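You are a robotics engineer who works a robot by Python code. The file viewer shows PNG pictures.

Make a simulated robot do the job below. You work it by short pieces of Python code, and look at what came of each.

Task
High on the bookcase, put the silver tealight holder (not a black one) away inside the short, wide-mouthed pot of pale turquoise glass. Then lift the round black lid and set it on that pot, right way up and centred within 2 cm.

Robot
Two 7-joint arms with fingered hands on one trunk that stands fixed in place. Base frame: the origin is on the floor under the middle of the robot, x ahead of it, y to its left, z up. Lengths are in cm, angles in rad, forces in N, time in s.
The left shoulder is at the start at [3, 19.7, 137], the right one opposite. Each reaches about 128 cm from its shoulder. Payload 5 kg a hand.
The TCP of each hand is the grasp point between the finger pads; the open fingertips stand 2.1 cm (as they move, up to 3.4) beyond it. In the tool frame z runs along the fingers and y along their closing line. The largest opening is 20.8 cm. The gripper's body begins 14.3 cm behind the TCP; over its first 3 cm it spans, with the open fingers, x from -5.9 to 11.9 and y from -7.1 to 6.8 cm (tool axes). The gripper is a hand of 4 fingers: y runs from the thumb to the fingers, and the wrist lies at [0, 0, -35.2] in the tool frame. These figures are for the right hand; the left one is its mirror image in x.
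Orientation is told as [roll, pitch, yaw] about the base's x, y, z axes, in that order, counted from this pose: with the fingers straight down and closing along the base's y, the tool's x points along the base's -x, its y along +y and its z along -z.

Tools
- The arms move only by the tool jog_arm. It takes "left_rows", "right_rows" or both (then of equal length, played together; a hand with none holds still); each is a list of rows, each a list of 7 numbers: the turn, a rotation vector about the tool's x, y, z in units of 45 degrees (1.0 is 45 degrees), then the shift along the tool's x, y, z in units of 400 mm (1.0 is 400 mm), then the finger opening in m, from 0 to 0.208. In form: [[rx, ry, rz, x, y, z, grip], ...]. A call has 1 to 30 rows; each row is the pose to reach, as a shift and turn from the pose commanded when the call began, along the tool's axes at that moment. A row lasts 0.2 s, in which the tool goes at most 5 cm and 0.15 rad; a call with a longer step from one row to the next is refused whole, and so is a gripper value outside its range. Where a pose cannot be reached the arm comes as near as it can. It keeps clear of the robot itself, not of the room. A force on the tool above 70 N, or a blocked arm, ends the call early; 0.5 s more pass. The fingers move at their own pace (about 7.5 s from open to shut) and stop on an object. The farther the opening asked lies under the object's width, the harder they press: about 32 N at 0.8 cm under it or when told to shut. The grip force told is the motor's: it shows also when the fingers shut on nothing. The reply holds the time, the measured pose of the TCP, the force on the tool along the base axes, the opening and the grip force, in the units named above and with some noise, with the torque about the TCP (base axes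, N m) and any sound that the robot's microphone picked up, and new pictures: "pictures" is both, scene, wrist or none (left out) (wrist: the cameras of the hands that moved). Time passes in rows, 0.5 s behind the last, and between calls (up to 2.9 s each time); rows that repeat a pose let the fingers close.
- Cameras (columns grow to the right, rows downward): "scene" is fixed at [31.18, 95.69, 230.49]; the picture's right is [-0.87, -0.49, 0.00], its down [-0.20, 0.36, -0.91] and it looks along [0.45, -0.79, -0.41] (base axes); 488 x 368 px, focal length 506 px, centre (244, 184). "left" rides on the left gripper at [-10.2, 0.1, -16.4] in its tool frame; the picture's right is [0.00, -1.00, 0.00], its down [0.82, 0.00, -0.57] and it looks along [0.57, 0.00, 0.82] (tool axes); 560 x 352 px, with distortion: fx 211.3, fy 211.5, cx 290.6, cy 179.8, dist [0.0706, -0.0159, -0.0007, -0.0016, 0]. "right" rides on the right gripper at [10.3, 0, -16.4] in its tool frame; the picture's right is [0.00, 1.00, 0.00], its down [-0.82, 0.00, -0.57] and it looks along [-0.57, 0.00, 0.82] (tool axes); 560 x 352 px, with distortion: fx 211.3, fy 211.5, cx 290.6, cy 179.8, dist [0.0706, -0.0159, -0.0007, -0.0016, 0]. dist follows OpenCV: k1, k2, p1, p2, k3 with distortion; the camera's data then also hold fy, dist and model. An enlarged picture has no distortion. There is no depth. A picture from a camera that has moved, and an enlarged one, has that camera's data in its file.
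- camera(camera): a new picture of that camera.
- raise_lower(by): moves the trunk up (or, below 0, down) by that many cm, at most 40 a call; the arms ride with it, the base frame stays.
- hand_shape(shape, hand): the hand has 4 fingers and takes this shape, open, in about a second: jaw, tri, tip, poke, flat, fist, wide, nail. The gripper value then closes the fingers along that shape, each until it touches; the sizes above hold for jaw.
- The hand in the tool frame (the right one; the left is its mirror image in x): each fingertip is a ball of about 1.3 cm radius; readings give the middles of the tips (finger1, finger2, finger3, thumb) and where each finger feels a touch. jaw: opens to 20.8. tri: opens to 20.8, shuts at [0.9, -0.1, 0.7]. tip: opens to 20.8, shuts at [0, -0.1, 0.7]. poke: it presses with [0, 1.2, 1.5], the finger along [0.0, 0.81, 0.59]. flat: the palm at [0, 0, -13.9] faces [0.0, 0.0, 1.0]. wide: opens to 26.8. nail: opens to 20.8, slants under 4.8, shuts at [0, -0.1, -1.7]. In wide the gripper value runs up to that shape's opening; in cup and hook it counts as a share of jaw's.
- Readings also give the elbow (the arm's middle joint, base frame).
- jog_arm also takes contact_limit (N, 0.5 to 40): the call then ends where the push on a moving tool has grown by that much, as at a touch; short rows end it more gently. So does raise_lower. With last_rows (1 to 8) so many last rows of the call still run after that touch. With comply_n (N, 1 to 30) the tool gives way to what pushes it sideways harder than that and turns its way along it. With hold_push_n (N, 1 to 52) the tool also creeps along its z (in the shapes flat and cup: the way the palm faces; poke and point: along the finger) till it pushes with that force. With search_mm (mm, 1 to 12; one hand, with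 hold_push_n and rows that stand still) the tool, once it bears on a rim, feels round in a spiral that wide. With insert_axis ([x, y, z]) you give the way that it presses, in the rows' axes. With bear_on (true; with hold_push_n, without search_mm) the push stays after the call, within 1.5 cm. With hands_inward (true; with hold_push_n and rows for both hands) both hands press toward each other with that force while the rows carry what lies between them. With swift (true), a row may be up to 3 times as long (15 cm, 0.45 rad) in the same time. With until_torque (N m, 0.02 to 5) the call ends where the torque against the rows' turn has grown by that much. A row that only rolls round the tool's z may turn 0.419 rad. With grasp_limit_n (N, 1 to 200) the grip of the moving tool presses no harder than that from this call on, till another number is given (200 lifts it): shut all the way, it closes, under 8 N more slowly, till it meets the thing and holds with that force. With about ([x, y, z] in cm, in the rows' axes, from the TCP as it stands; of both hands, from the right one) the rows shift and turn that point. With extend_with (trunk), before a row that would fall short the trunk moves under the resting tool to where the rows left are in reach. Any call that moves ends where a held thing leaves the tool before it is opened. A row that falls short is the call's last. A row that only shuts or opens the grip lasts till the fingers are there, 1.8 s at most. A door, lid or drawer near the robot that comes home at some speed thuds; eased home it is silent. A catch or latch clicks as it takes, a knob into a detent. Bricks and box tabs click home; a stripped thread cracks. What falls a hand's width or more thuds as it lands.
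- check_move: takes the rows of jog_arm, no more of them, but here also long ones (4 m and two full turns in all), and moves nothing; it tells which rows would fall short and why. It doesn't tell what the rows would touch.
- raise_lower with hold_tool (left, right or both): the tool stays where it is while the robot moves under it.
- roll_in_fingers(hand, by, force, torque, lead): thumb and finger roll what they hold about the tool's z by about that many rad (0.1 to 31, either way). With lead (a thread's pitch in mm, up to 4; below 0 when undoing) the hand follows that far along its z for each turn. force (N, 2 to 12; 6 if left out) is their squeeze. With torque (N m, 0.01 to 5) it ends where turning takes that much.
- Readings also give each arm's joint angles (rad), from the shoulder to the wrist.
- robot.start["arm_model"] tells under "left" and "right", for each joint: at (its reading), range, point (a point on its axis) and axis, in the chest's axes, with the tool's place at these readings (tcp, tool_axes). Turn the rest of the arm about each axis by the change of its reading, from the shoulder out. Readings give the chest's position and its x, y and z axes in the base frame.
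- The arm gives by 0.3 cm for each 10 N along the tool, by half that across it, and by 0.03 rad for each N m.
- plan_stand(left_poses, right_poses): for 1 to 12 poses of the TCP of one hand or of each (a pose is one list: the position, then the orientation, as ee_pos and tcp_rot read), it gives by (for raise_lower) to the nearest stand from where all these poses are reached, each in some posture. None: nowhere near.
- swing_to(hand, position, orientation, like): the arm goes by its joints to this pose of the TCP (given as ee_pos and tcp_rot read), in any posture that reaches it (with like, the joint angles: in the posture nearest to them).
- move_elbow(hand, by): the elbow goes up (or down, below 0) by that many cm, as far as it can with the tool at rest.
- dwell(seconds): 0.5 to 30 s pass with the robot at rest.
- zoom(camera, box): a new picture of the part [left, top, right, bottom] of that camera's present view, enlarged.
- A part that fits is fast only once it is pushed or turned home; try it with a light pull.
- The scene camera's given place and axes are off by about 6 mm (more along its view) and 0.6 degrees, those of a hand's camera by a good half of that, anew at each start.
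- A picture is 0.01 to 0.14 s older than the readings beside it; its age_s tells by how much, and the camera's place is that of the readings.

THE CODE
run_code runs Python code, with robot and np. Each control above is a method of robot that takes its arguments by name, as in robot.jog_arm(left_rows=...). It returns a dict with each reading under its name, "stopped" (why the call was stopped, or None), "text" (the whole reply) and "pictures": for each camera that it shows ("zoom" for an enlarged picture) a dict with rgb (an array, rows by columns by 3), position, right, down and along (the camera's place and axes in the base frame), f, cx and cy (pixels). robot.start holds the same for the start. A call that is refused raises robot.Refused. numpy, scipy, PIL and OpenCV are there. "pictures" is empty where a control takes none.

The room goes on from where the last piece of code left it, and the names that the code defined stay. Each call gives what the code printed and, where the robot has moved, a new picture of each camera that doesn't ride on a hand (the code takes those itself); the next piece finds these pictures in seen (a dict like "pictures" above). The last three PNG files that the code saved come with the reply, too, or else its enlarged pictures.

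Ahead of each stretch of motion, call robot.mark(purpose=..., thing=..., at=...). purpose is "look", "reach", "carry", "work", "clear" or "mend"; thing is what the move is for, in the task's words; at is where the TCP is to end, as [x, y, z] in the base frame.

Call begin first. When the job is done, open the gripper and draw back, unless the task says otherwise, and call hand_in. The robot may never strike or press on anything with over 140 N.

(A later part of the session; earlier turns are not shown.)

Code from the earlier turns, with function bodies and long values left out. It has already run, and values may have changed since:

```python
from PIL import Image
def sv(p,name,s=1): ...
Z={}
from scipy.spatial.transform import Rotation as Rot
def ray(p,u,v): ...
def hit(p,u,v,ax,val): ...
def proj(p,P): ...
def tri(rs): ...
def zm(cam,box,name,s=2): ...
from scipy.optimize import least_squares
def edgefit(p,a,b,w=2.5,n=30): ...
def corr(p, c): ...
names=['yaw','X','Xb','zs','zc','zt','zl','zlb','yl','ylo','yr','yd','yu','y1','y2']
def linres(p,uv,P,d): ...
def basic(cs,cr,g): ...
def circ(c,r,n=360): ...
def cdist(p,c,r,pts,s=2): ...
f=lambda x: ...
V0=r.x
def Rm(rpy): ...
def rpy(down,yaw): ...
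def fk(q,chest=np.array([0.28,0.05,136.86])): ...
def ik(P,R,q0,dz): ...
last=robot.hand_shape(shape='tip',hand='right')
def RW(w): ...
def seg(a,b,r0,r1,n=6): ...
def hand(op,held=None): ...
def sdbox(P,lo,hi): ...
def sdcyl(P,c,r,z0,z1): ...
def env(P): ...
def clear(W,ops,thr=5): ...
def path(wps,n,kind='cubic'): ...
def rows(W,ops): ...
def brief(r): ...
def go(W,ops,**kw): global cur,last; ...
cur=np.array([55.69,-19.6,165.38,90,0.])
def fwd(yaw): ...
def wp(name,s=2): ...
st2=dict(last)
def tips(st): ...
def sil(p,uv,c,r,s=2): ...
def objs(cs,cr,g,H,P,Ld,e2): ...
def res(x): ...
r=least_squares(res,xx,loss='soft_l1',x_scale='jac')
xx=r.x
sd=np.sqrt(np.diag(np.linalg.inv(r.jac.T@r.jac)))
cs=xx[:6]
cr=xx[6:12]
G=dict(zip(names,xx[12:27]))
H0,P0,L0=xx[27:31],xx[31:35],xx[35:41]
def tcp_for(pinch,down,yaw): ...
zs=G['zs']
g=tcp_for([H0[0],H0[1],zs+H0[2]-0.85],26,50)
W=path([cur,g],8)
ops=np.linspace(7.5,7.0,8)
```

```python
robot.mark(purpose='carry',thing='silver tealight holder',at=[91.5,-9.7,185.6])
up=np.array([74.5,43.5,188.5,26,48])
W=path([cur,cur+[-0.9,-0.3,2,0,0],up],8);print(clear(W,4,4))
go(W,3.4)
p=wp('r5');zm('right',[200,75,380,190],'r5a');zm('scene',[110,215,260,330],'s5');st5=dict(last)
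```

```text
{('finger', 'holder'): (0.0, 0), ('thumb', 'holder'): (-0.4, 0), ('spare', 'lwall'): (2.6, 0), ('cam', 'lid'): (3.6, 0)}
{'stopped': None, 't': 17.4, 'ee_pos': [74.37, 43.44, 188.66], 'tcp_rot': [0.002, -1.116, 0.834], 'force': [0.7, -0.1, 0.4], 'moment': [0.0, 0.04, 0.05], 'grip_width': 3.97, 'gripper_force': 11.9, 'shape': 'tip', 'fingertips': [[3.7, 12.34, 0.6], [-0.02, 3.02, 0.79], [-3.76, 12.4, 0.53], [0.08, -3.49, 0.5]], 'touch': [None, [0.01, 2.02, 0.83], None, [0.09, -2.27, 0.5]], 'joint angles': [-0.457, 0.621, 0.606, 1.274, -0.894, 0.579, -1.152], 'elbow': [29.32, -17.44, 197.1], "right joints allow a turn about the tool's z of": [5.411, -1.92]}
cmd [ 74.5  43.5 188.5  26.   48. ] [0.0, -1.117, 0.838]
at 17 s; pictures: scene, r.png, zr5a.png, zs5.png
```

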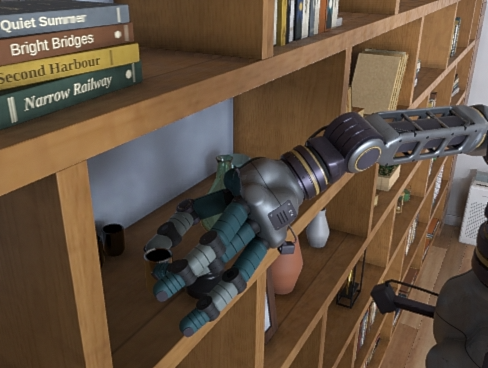

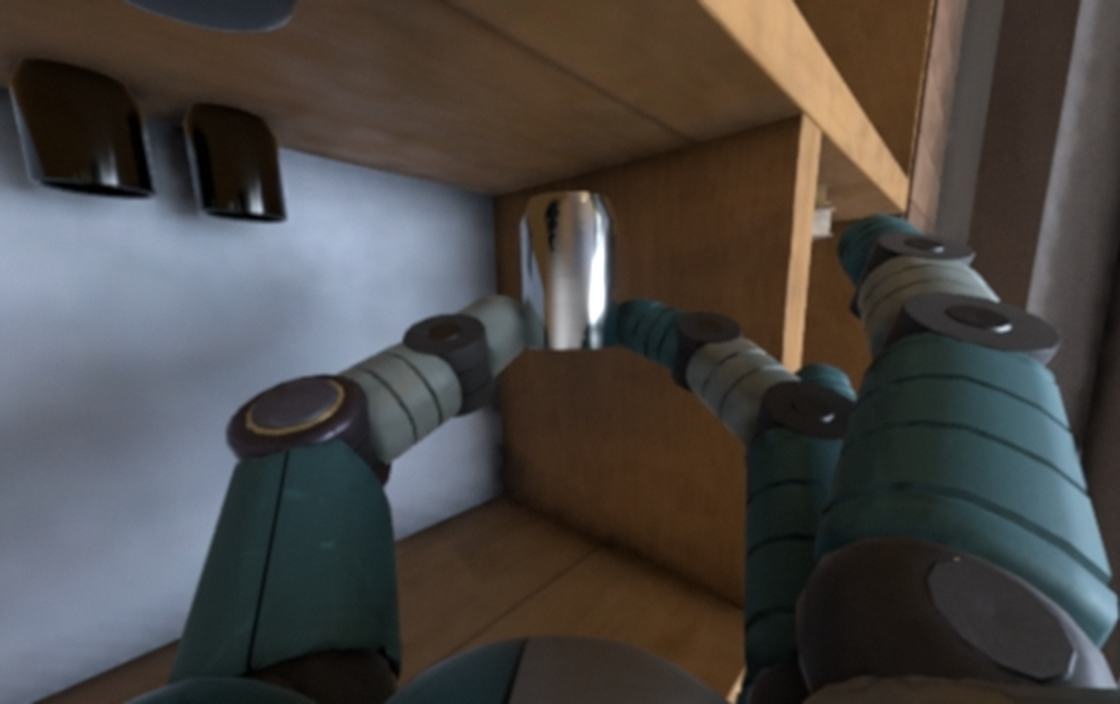

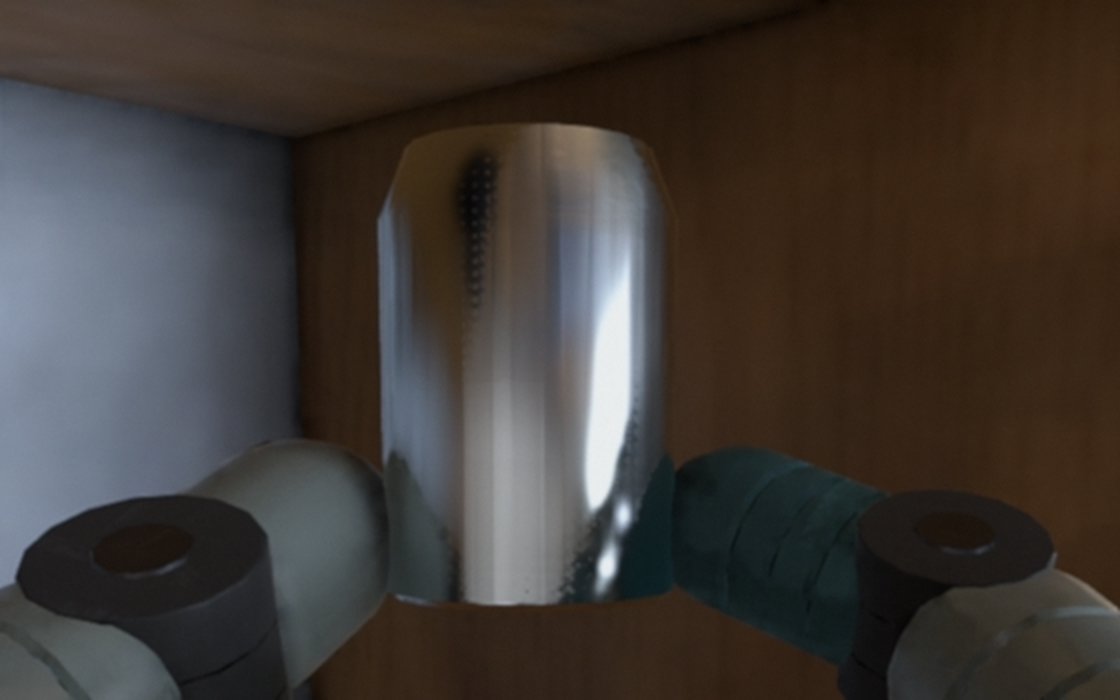

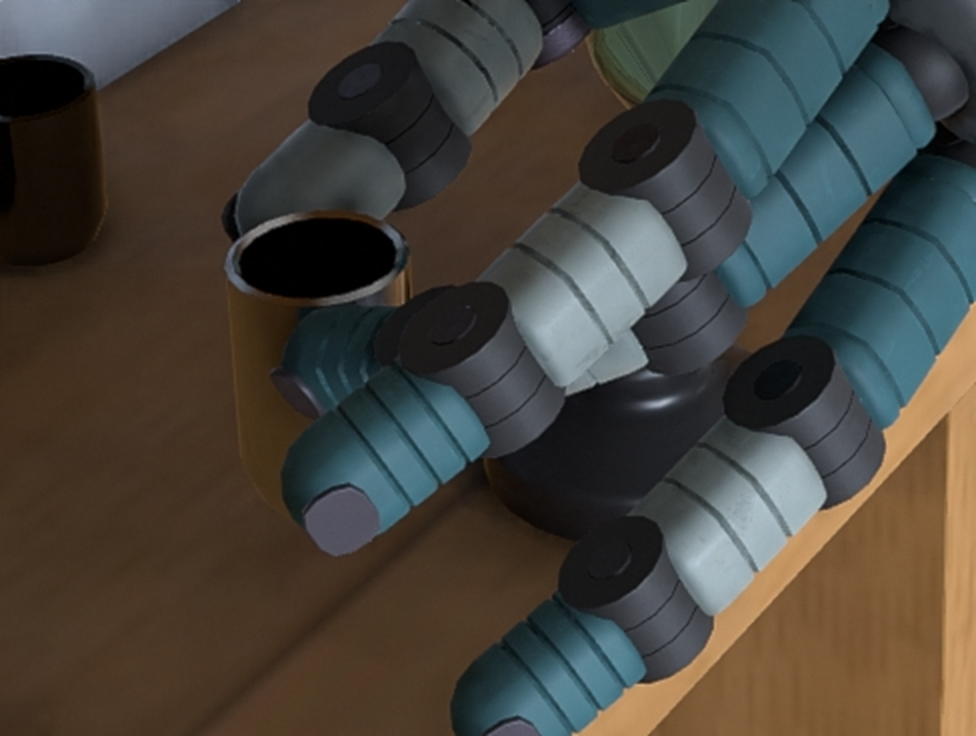

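```python
_hand=hand
HELD=None
def hand(op):
    h=_hand(op)
    h['spare']=np.array(sum([seg([s,16.4,-2],[s,5,-14],1.4,1.9,10)+seg([s,12.3,.6],[s,9.5,-8],1.4,1.9,6)+seg([s,14.5,-.3],[s,9.5,-8],1.4,1.9,6) for s in(3.7,-3.7)],[]))
    dn=Rm(rpy(26,0)).T@[0,0,-1];c=np.array([0,-.15,.7]);fw=Rm(rpy(26,0)).T@[1,0,0]
    if HELD=='holder': h['held']=np.array([list(c+dn*d+2.0*(np.cos(a)*fw+np.sin(a)*np.array([0,1,0])))+[.2] for d in(-.8,2.3,5.4) for a in np.arange(12)*np.pi/6])
    if HELD=='lid': h['held']=np.array([list(c+dn*d+4.2*(np.cos(a)*fw+np.sin(a)*np.array([0,1,0])))+[.2] for d in(2.7,3.8) for a in np.arange(16)*np.pi/8])
    return h
HELD='holder'
W=path([cur,[69.8,26,190.5,26,33],[68.8,9,191,26,19],[76,-8.5,191,26,5]],20);print(clear(W,4,7))
c=robot.check_move(right_rows=rows(W,3.4))['text'];print(c)
if c.startswith('every') and min(v[0] for k,v in clear(W,4,7).items() if k[1]!='holder')>2.5:
    go(W,3.4)
    p=wp('r6');zm('right',[190,60,370,175],'r6a');zm('scene',[195,95,345,210],'s6');st6=dict(last)
```

```text
{('spare', 'lwall'): (6.5, 0), ('held', 'shelf'): (6.7, 0), ('held', 'holder'): (4.2, 0), ('held', 'lid'): (3.4, 4), ('thumb', 'vase'): (6.3, 9), ('held', 'vase'): (4.8, 11), ('spare', 'vase'): (4.6, 17)}
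every row is in reach
right fingertips at the last pose, as now bent (base frame): [[73.7, 3.8, 187.4], [76.3, -5.4, 190.7], [76.8, 4.1, 194.1], [76.6, -11.9, 190.8]]
{'stopped': None, 't': 22.0, 'ee_pos': [75.82, -8.56, 191.03], 'tcp_rot': [0.0, -1.114, 0.091], 'force': [-0.4, -0.5, -0.5], 'moment': [0.0, -0.01, 0.01], 'grip_width': 3.93, 'gripper_force': 11.7, 'shape': 'tip', 'fingertips': [[3.7, 12.34, 0.6], [-0.02, 3.02, 0.79], [-3.76, 12.4, 0.53], [0.08, -3.49, 0.5]], 'touch': [None, [0.02, 1.96, 0.77], None, [0.0, -2.24, 0.49]], 'joint angles': [-0.288, -0.014, 0.25, 1.77, -1.044, 0.644, -0.71], 'elbow': [5.92, -34.25, 202.63], "right joints allow a turn about the tool's z of": [3.665, -2.269]}
cmd [ 76.   -8.5 191.   26.    5. ] [0.0, -1.117, 0.087]
at 22 s; pictures: scene, r.png, zr6a.png, zs6.png
```

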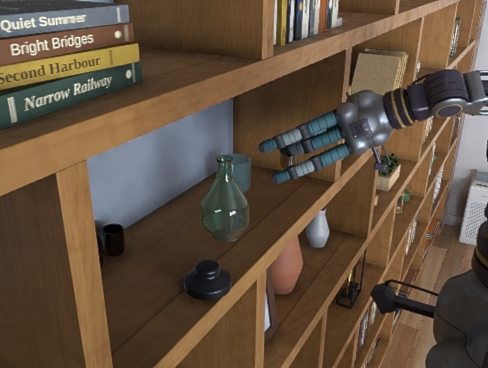

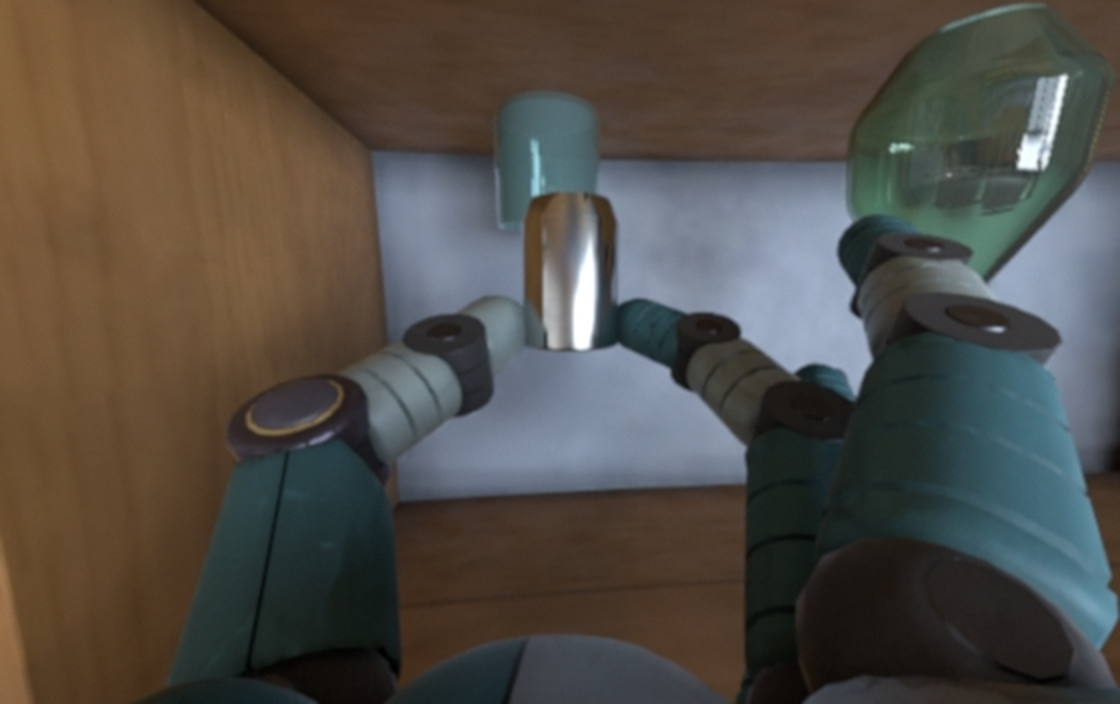

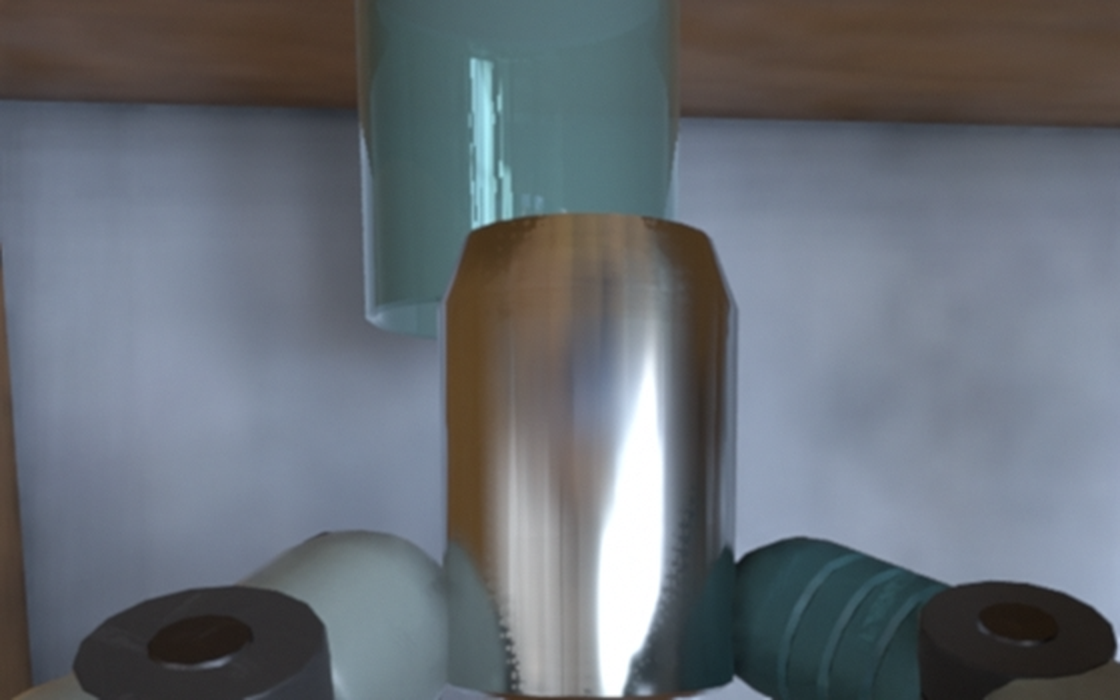

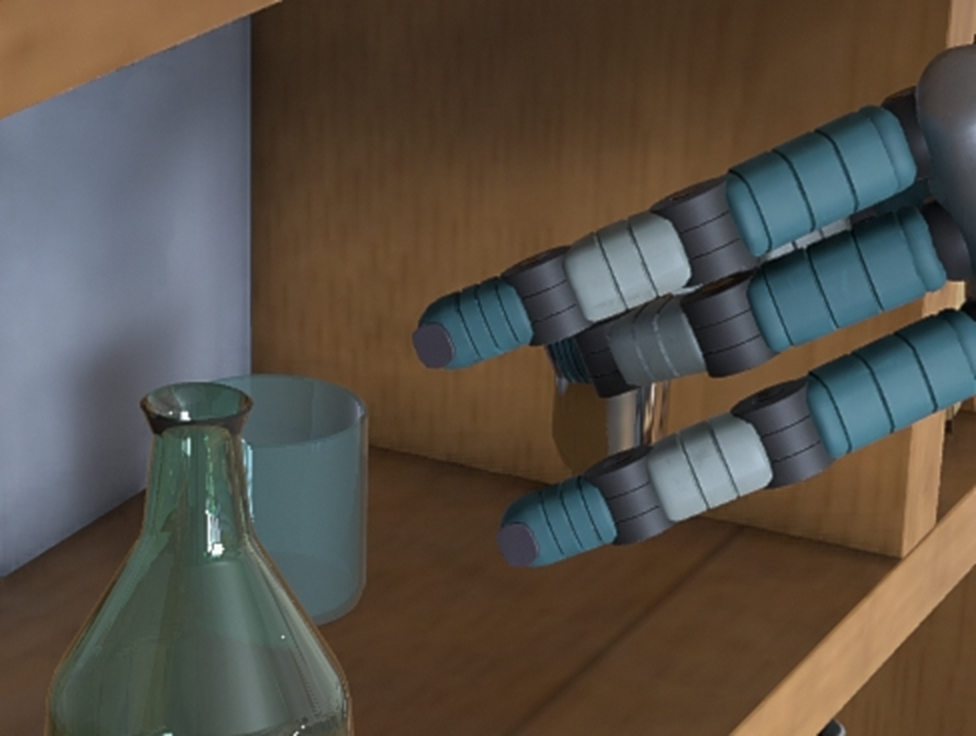

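```python
from PIL import ImageDraw
def over(p,curves,name,s=2):
    im=Image.fromarray(p['rgb']);im=im.resize((im.width*s,im.height*s),Image.LANCZOS);d=ImageDraw.Draw(im)
    for c in curves:
        for u,v in proj(p,c)*s: d.ellipse([u-1,v-1,u+1,v+1],fill=(255,0,0))
    im.save(name)
zm('right',[175,30,335,130],'r6b')
over(corr(Z['r6b'],cr),[circ([*P0[:2],zs],P0[3],50),circ([*P0[:2],zs+P0[2]],P0[3],50),[[G['Xb'],G['yr']+.2,zs]]],'o1.png')
over(corr(Z['r6'],cr),[circ([*V0[:2],zs],2.9,50),circ([*V0[:2],zs+3.8],5.3,50),[[G['Xb'],G['yr']+.2,zs],[G['Xb'],G['yr']+.2,G['zc']]]],'o2.png')
```

```text
at 22 s; pictures: zr6b.png, o1.png, o2.png
```

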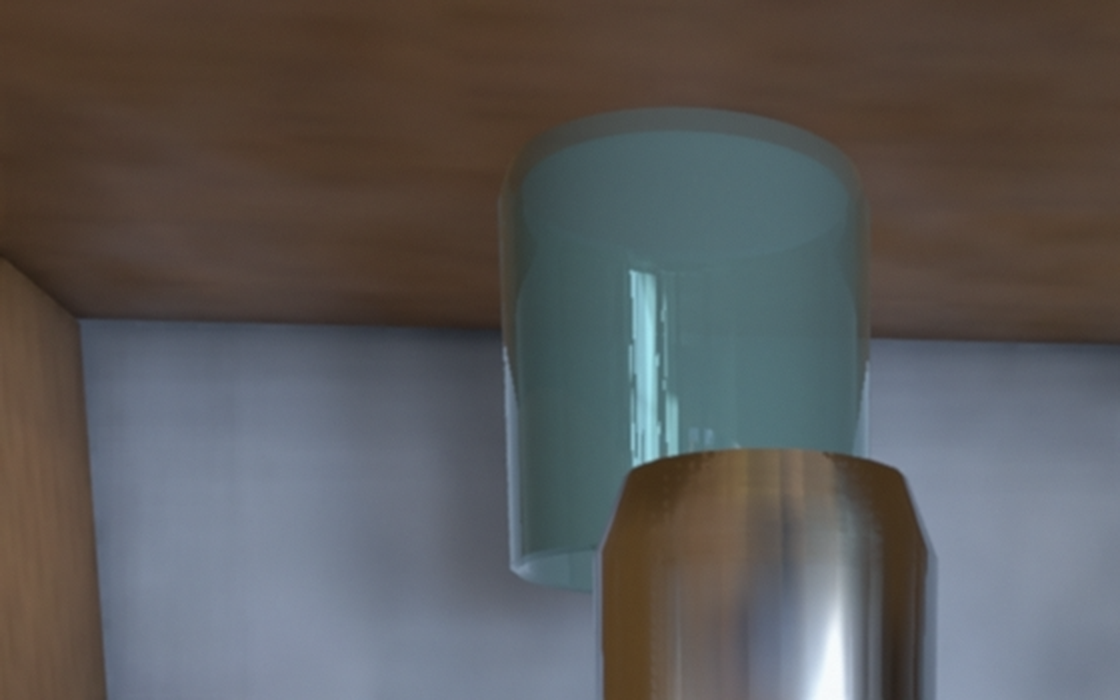

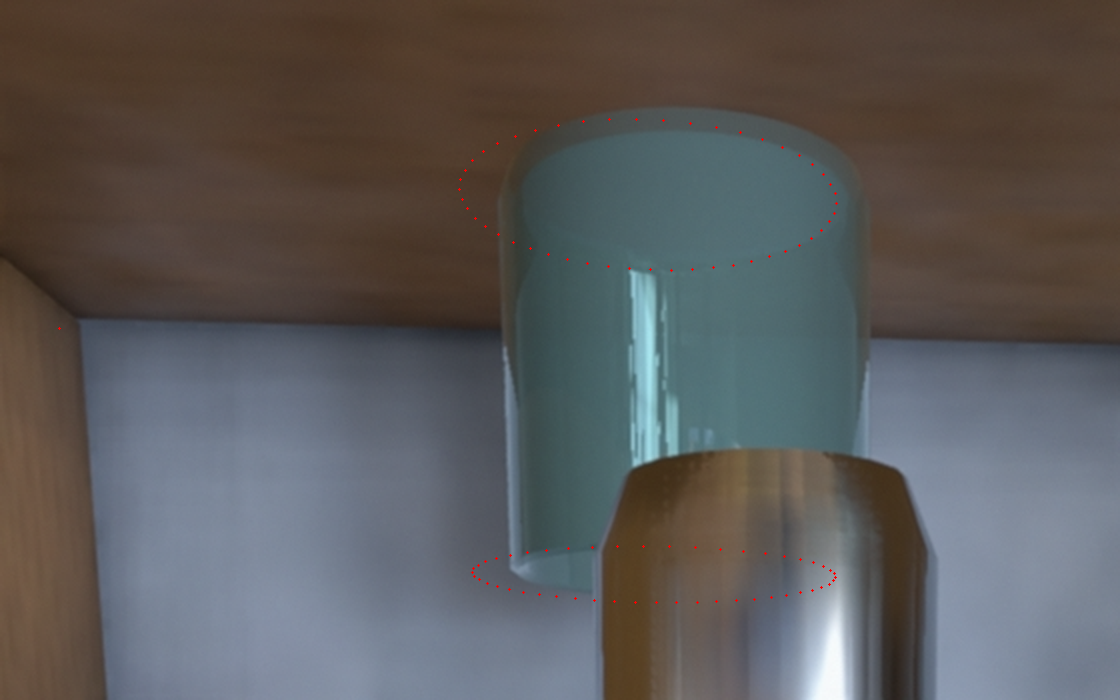

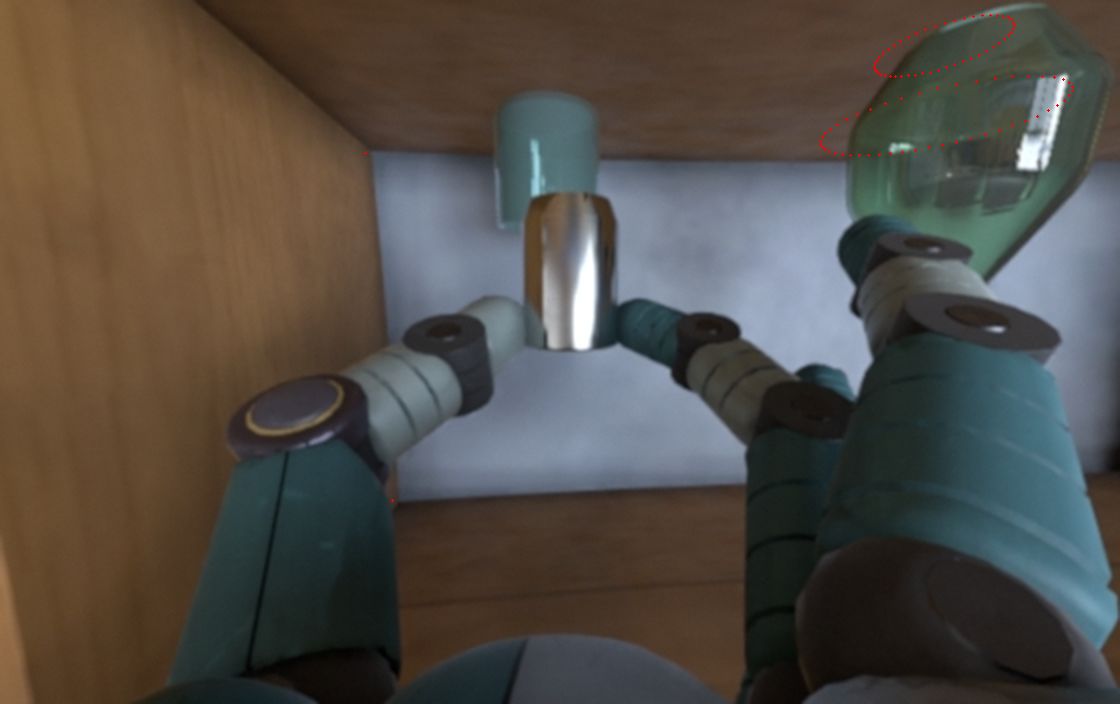

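```python
def more(cs,cr,g,H,P,e6,e3):
    zs=g['zs'];out=[];Rz=Rot.from_euler('z',g['yaw']).as_matrix();W=lambda *a:Rz@np.array(a)
    p=corr(Z['r6b'],cr+e6)
    out+=list((proj(p,W(g['Xb'],g['yr'],zs))[0]*2-(79,319))/2.5)
    out+=list((proj(corr(Z['r6'],cr+e6),W(g['Xb'],g['yr'],g['zc']))[0]*2-(398,503))/1.5)
    out.append(linres(p,(559,172),W(g['Xb'],0,zs),Rz[:,1])/0.002)
    out+=[sil(p,uv,P,P[3])/3 for uv in[(499,220),(510,560),(871,220),(868,450)]]
    out+=list(np.array(cdist(p,[*P[:2],zs+P[2]],P[3],[(540,585),(590,591),(590,547)])+cdist(p,[*P[:2],zs],P[3]*.97,[(680,107),(580,118),(790,124)]))/3)
    T=tips(st6)
    for i,uv in[(2,(453,331)),(0,(537,529))]: out+=list((proj(corr(Z['s6'],cs),T[i])[0]*2-uv)/6)
    p=corr(Z['r3a'],cr+e3)
    out+=list((proj(p,W(g['Xb'],g['yl'],zs))[0]*2-(177,304))/2.5)
    out+=list((proj(p,[*H[:2],zs+H[2]])[0]*2-(546,593))/3)+[sil(p,(404,570),H,H[3])/3,sil(p,(688,570),H,H[3])/3]
    sg=[.002,.002,.002,.1,.1,.1]
    return out+list(e6/sg)+list(e3/sg)
def res(x):
    g=dict(zip(names,x[12:27]));return basic(x[:6],x[6:12],g)+objs(x[:6],x[6:12],g,x[27:31],x[31:35],x[35:41],x[41:47])+more(x[:6],x[6:12],g,x[27:31],x[31:35],x[47:53],x[53:59])
r=least_squares(res,np.r_[xx[:47],np.zeros(12)],loss='soft_l1',x_scale='jac');xx=r.x
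sd=np.sqrt(np.diag(np.linalg.inv(r.jac.T@r.jac)))
cs=xx[:6];cr=xx[6:12];G=dict(zip(names,xx[12:27]));H0,P0,L0=xx[27:31].copy(),xx[31:35].copy(),xx[35:41].copy();zs=G['zs']
print(cs*[57,57,57,1,1,1],cr*[57,57,57,1,1,1]);print({k:round(float(v),3) for k,v in G.items()});print(H0,P0,L0,sd[27:41]);print(r.fun[-37:],abs(r.fun).max())
pc=corr(Z['c'],cs)
f=lambda x:cdist(pc,[x[0],x[1],zs],x[2],[(265,500),(290,512),(320,516),(350,511),(378,497)],1.5)+[sil(corr(Z['r6'],cr),uv,x,5.25) for uv in[(847,170),(1113,80)]]
r=least_squares(f,[82,13,3]);V0=r.x;print('vase',V0,r.fun)
for yaw in(-5,-10,-15):
    a=tcp_for([P0[0],P0[1],zs+P0[2]+5.55+1.2],26,yaw);print(a,clear([a],4,7));b=a.copy();b[2]=zs+P0[2]+1.8;print(clear([b],6,7))
```

```text
[ 0.44  0.62 -0.29 -0.18 -0.42  0.06] [ 0.02  0.55  0.05  0.21  0.22 -0.15]
{'yaw': -0.0, 'X': 70.112, 'Xb': 101.688, 'zs': 176.093, 'zc': 211.344, 'zt': 215.415, 'zl': 136.337, 'zlb': 132.023, 'yl': 59.9, 'ylo': 64.075, 'yr': -25.336, 'yd': 19.381, 'yu': 19.541, 'y1': -25.452, 'y2': -29.641}
[78.85 50.63  6.43  2.16] [91.5  -9.11  8.    3.98] [74.12 31.24  4.32  1.44  2.21  4.24] [0.12 0.14 0.05 0.03 0.18 0.16 0.06 0.04 0.12 0.13 0.05 0.09 0.04 0.12]
[-0.26  0.09  0.23 -0.86  0.94 -0.07 -0.14  0.25 -0.47  0.23 -0.48 -0.34  0.1  -0.07  0.13  0.28  0.04  0.27  0.41  0.08  0.13 -0.03 -0.3  -0.2   0.06 -0.41
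 -0.33 -0.03 -0.45  0.42  0.41  0.09 -0.15 -0.03 -0.61 -0.49  0.02] 2.145189639550144
vase [80.8  13.89  2.81] [ 0.18 -0.27  0.08 -0.86  0.56 -1.4  -0.99]
[ 90.88  -9.   191.15  26.    -5.  ] {('finger', 'pot'): (5.4, 0), ('thumb', 'pot'): (5.3, 0), ('spare', 'back'): (6.2, 0), ('spare', 'vase'): (4.6, 0), ('palm', 'ceil'): (5.3, 0), ('wrist', 'ceil'): (4.3, 0), ('held', 'pot'): (1.2, 0)}
{('finger', 'pot'): (0.2, 0), ('thumb', 'pot'): (0.1, 0), ('spare', 'shelf'): (4.8, 0), ('spare', 'back'): (6.2, 0), ('spare', 'vase'): (3.2, 0), ('spare', 'pot'): (6.6, 0), ('cam', 'shelf'): (5.5, 0), ('held', 'shelf'): (3.9, 0), ('held', 'pot'): (-2.3, 0)}
[ 90.89  -8.95 191.15  26.   -10.  ] {('finger', 'pot'): (5.4, 0), ('thumb', 'pot'): (5.3, 0), ('spare', 'back'): (5.1, 0), ('spare', 'vase'): (5.4, 0), ('palm', 'ceil'): (5.3, 0), ('wrist', 'ceil'): (4.2, 0), ('held', 'pot'): (1.2, 0)}
{('finger', 'pot'): (0.2, 0), ('thumb', 'pot'): (0.1, 0), ('spare', 'shelf'): (4.8, 0), ('spare', 'back'): (5.1, 0), ('spare', 'vase'): (3.7, 0), ('spare', 'pot'): (6.6, 0), ('cam', 'shelf'): (5.5, 0), ('held', 'shelf'): (3.9, 0), ('held', 'pot'): (-2.3, 0)}
[ 90.91  -8.9  191.15  26.   -15.  ] {('finger', 'pot'): (5.4, 0), ('thumb', 'pot'): (5.3, 0), ('spare', 'back'): (4.1, 0), ('spare', 'vase'): (6.0, 0), ('palm', 'ceil'): (5.3, 0), ('wrist', 'ceil'): (4.0, 0), ('held', 'pot'): (1.2, 0)}
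{('finger', 'pot'): (0.2, 0), ('thumb', 'pot'): (0.1, 0), ('spare', 'shelf'): (4.8, 0), ('spare', 'back'): (4.1, 0), ('spare', 'vase'): (4.1, 0), ('spare', 'pot'): (6.6, 0), ('cam', 'shelf'): (5.5, 0), ('held', 'shelf'): (3.9, 0), ('held', 'pot'): (-2.3, 0)}
at 22 s; pictures: none, as the robot has not moved
```

```python
a=tcp_for([P0[0],P0[1]+0.1,zs+P0[2]+5.55+1.2],26,-10)+[0.15,0.03,-0.05,0,0]
robot.mark(purpose='carry',thing='silver tealight holder',at=[float(a[0]),float(a[1]),185.8])
W=path([cur,[83,-9.2,191.2,26,-2],a],11);print(clear(W,4,5))
go(W,3.4)
p=wp('r7');zm('right',[180,5,390,136],'r7a');zm('scene',[195,105,315,205],'s7');st7=dict(last)
```

```text
{('spare', 'vase'): (1.6, 5), ('held', 'pot'): (1.1, 10), ('wrist', 'ceil'): (4.2, 10), ('spare', 'back'): (5.0, 10)}
{'stopped': None, 't': 25.5, 'ee_pos': [91.05, -8.76, 191.16], 'tcp_rot': [-0.003, -1.121, -0.17], 'force': [0.3, 0.3, -1.1], 'moment': [0.01, 0.02, 0.03], 'grip_width': 3.94, 'gripper_force': 12.1, 'shape': 'tip', 'fingertips': [[3.7, 12.34, 0.6], [-0.05, 3.02, 0.8], [-3.76, 12.4, 0.53], [0.08, -3.49, 0.5]], 'touch': [None, [0.03, 2.08, 0.82], None, [0.1, -2.25, 0.54]], 'joint angles': [-0.34, 0.36, 0.253, 1.365, -1.307, 0.902, -0.476], 'elbow': [22.14, -27.22, 200.48], "right joints allow a turn about the tool's z of": [3.491, -2.443]}
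cmd [ 91.04  -8.82 191.1   26.   -10.  ] [0.0, -1.117, -0.175]
at 25 s; pictures: scene, r.png, zr7a.png, zs7.png
```

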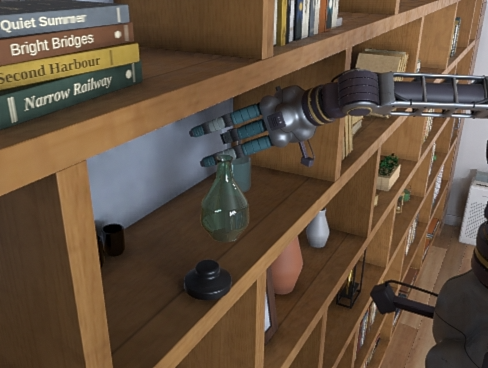

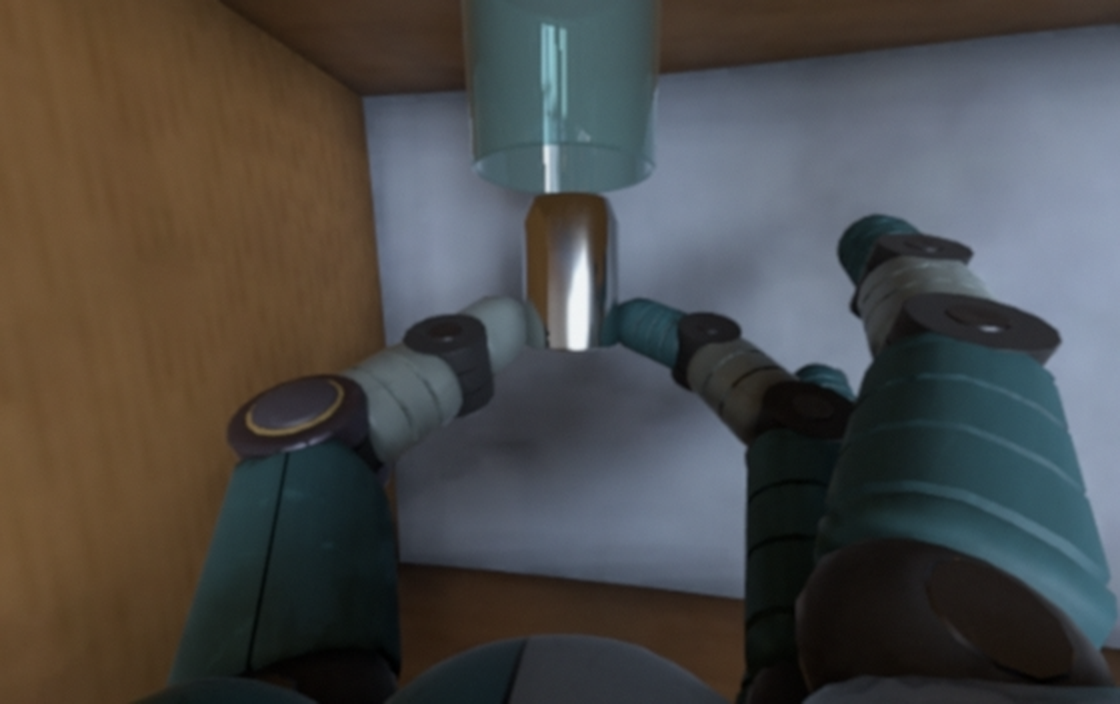

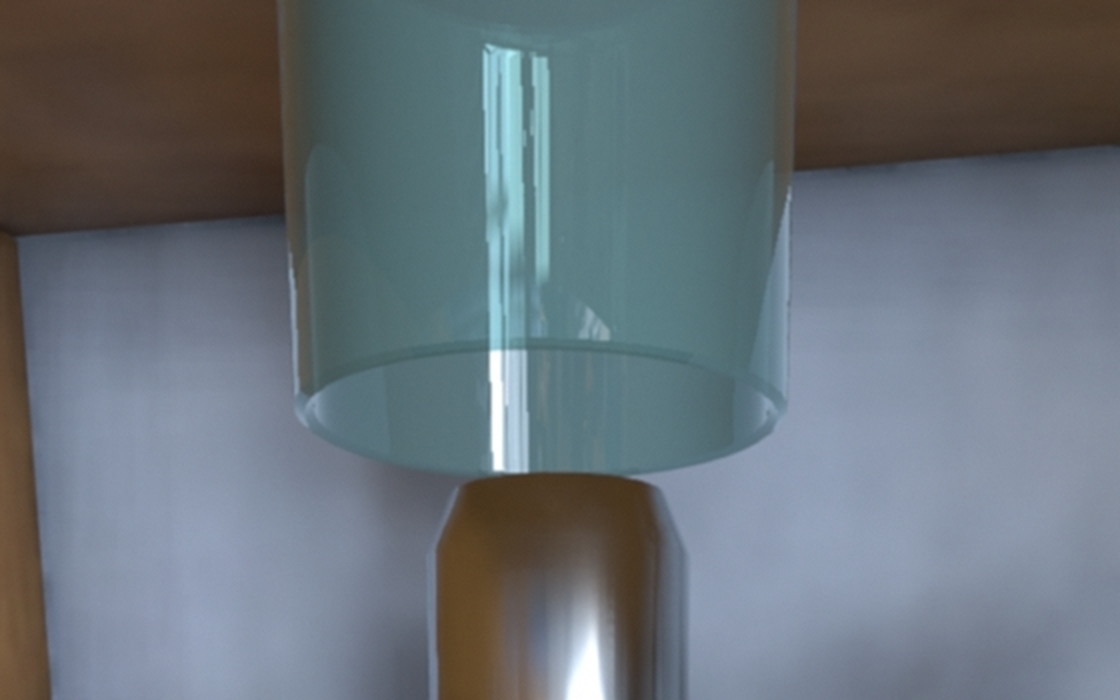

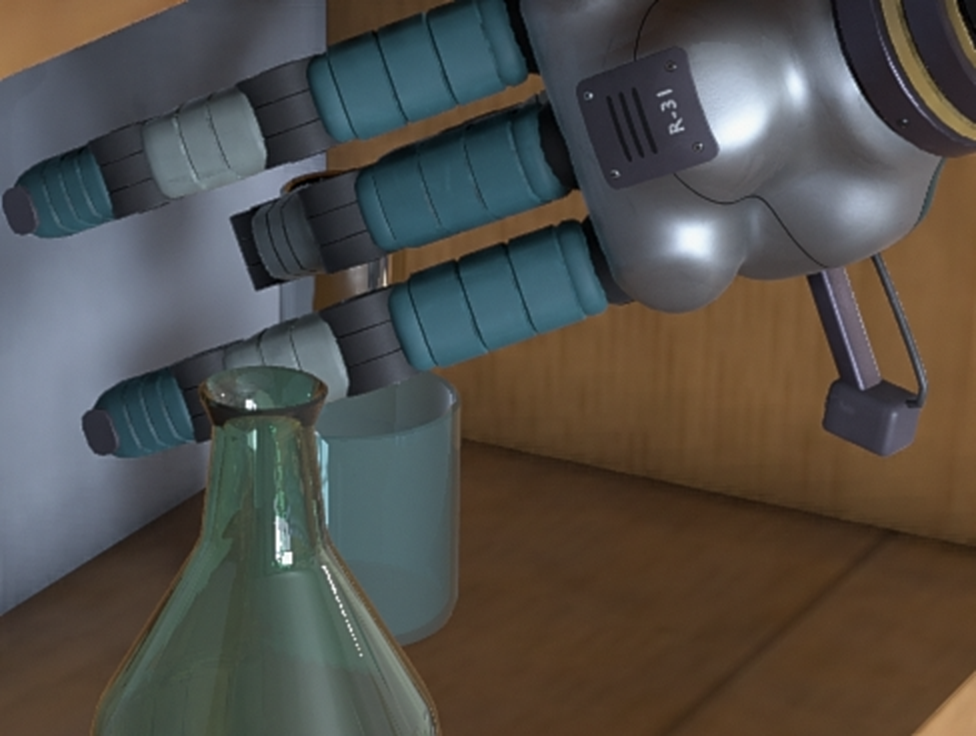

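```python
p=corr(Z['r7a'],cr)
f=lambda x:cdist(p,x[:3],P0[3],[(295,412),(788,408),(540,338),(400,355),(680,350),(400,463),(700,459),(500,473)])
r=least_squares(f,[91.5,-9.1,184.1]);print(r.x,r.fun);rim=r.x
b=cur.copy();b[1]-=0.22;b[0]-=0.05;b[2]=(rim[2]+zs+P0[2])/2+1.85
W=path([cur,b],9)
go(W,3.4,contact_limit=4)
p=wp('r8');zm('right',[170,40,400,184],'r8a');zm('scene',[195,115,315,205],'s8');st8=dict(last)
```

```text
[ 91.67  -9.08 184.  ] [ 1.81  0.68  0.5  -4.82  1.47  0.07 -2.43 -2.28]
{'stopped': None, 't': 28.8, 'ee_pos': [90.8, -8.96, 185.81], 'tcp_rot': [-0.003, -1.121, -0.168], 'force': [-0.3, 0.0, -1.1], 'moment': [0.02, -0.02, -0.04], 'grip_width': 3.94, 'gripper_force': 12.1, 'shape': 'tip', 'fingertips': [[3.7, 12.34, 0.6], [-0.05, 3.02, 0.8], [-3.76, 12.4, 0.53], [0.08, -3.49, 0.5]], 'touch': [None, [-0.06, 2.09, 0.71], None, [-0.05, -2.18, 0.56]], 'joint angles': [-0.332, 0.342, 0.218, 1.496, -1.388, 0.834, -0.344], 'elbow': [21.71, -27.58, 200.6], "right joints allow a turn about the tool's z of": [3.316, -2.618]}
cmd [ 90.99  -9.04 185.9   26.   -10.  ] [0.0, -1.117, -0.175]
at 29 s; pictures: scene, r.png, zr8a.png, zs8.png
```

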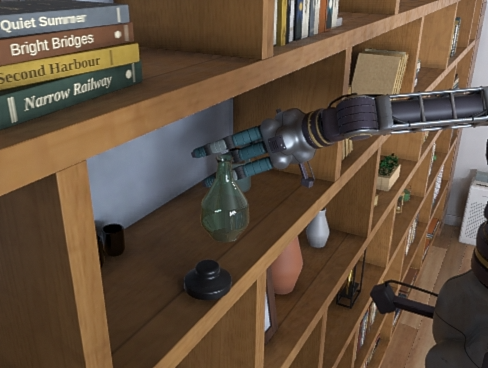

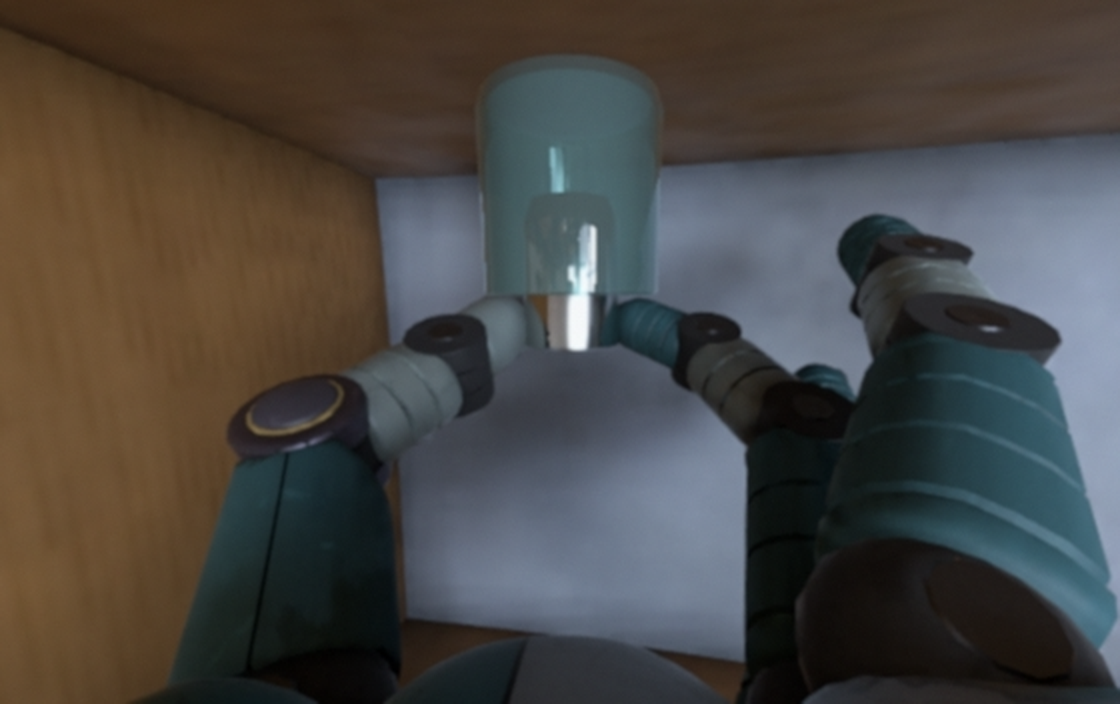

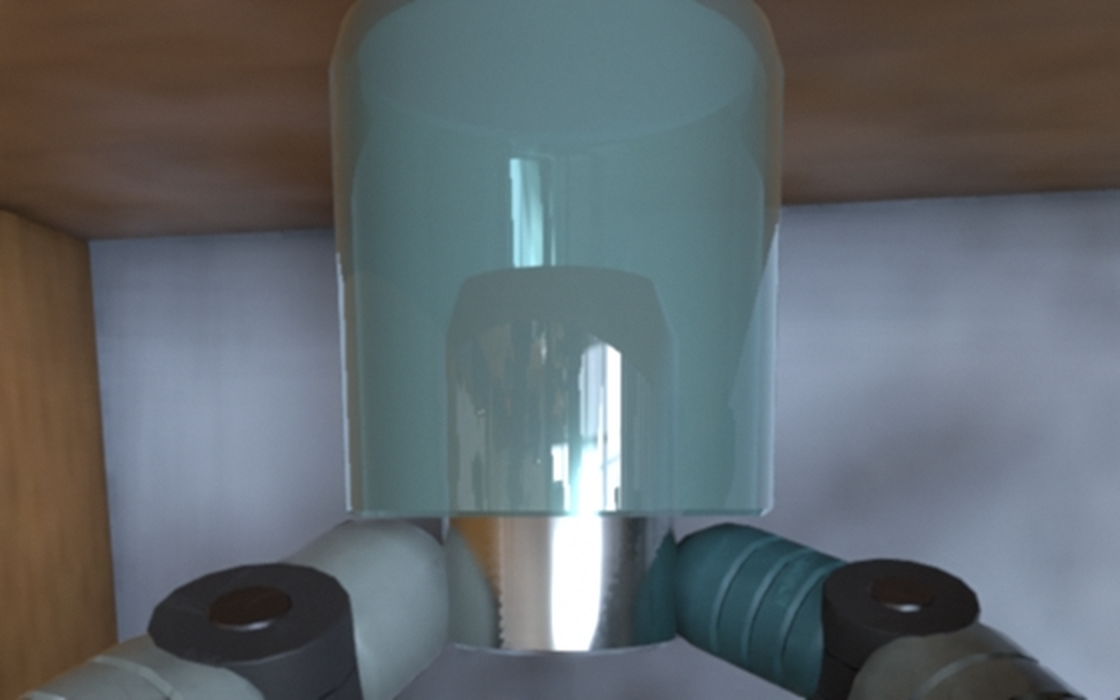

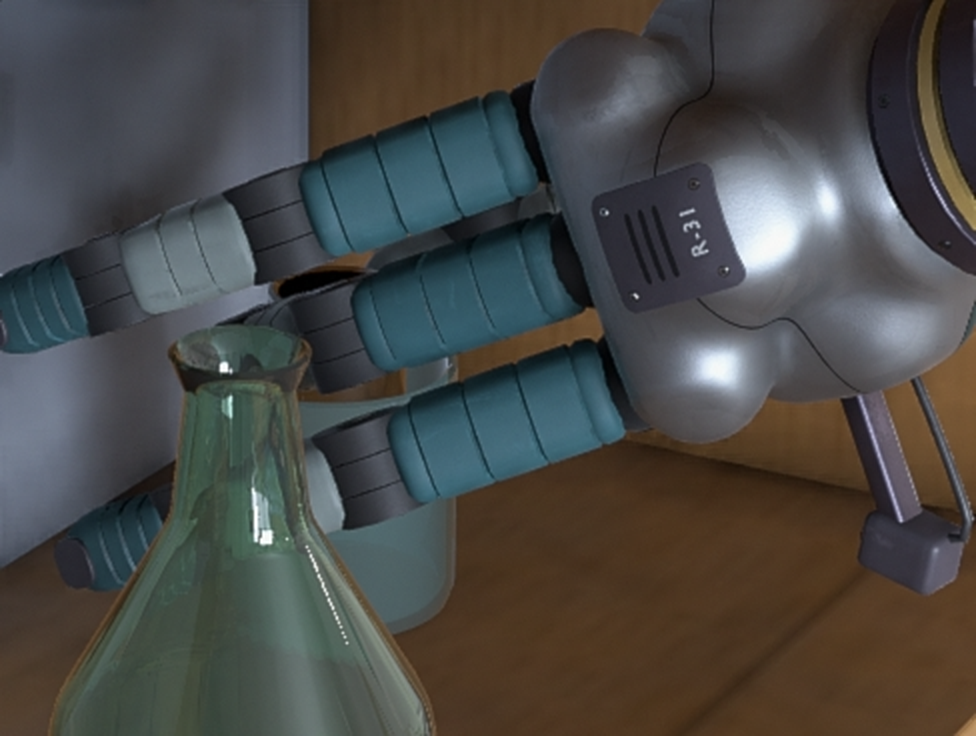

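```python
robot.mark(purpose='clear',thing='silver tealight holder',at=[float(v) for v in cur[:3]])
go([cur]*3,[4.2,4.6,5.2]);print([l for l in last['text'].split('\n') if not l.startswith(('left','right_'))])
p=wp('r9');zm('right',[150,15,420,184],'r9a')
```

```text
{'stopped': None, 't': 30.5, 'ee_pos': [90.8, -8.97, 185.84], 'tcp_rot': [-0.003, -1.121, -0.168], 'force': [-0.1, 0.0, -0.5], 'mean force': [-0.01, 0.03, -0.24], 'moment': [-0.02, 0.0, 0.01], 'grip_width': 5.14, 'gripper_force': 0.1, 'shape': 'tip', 'fingertips': [[3.7, 16.4, -1.95], [-0.02, 3.79, 0.82], [-3.73, 16.54, -1.96], [0.02, -4.11, 0.64]], 'joint angles': [-0.33, 0.344, 0.218, 1.494, -1.386, 0.834, -0.346], 'elbow': [21.71, -27.58, 200.6], "right joints allow a turn about the tool's z of": [3.316, -2.618]}
cmd [ 90.99  -9.04 185.9   26.   -10.  ] [0.0, -1.117, -0.175]
['t: 30.5', "right joints allow a turn about the tool's z of: [3.316, -2.618]", 'trunk travel left (down, up): [-42.2, 6.8]', 'chest position: [0.46, 0.23, 156.82]', 'chest axes: [[1.0, 0.0, -0.0025], [0.0, 1.0, -0.001], [0.0025, 0.001, 1.0]]']
at 31 s; pictures: scene, r.png, zr9a.png
```

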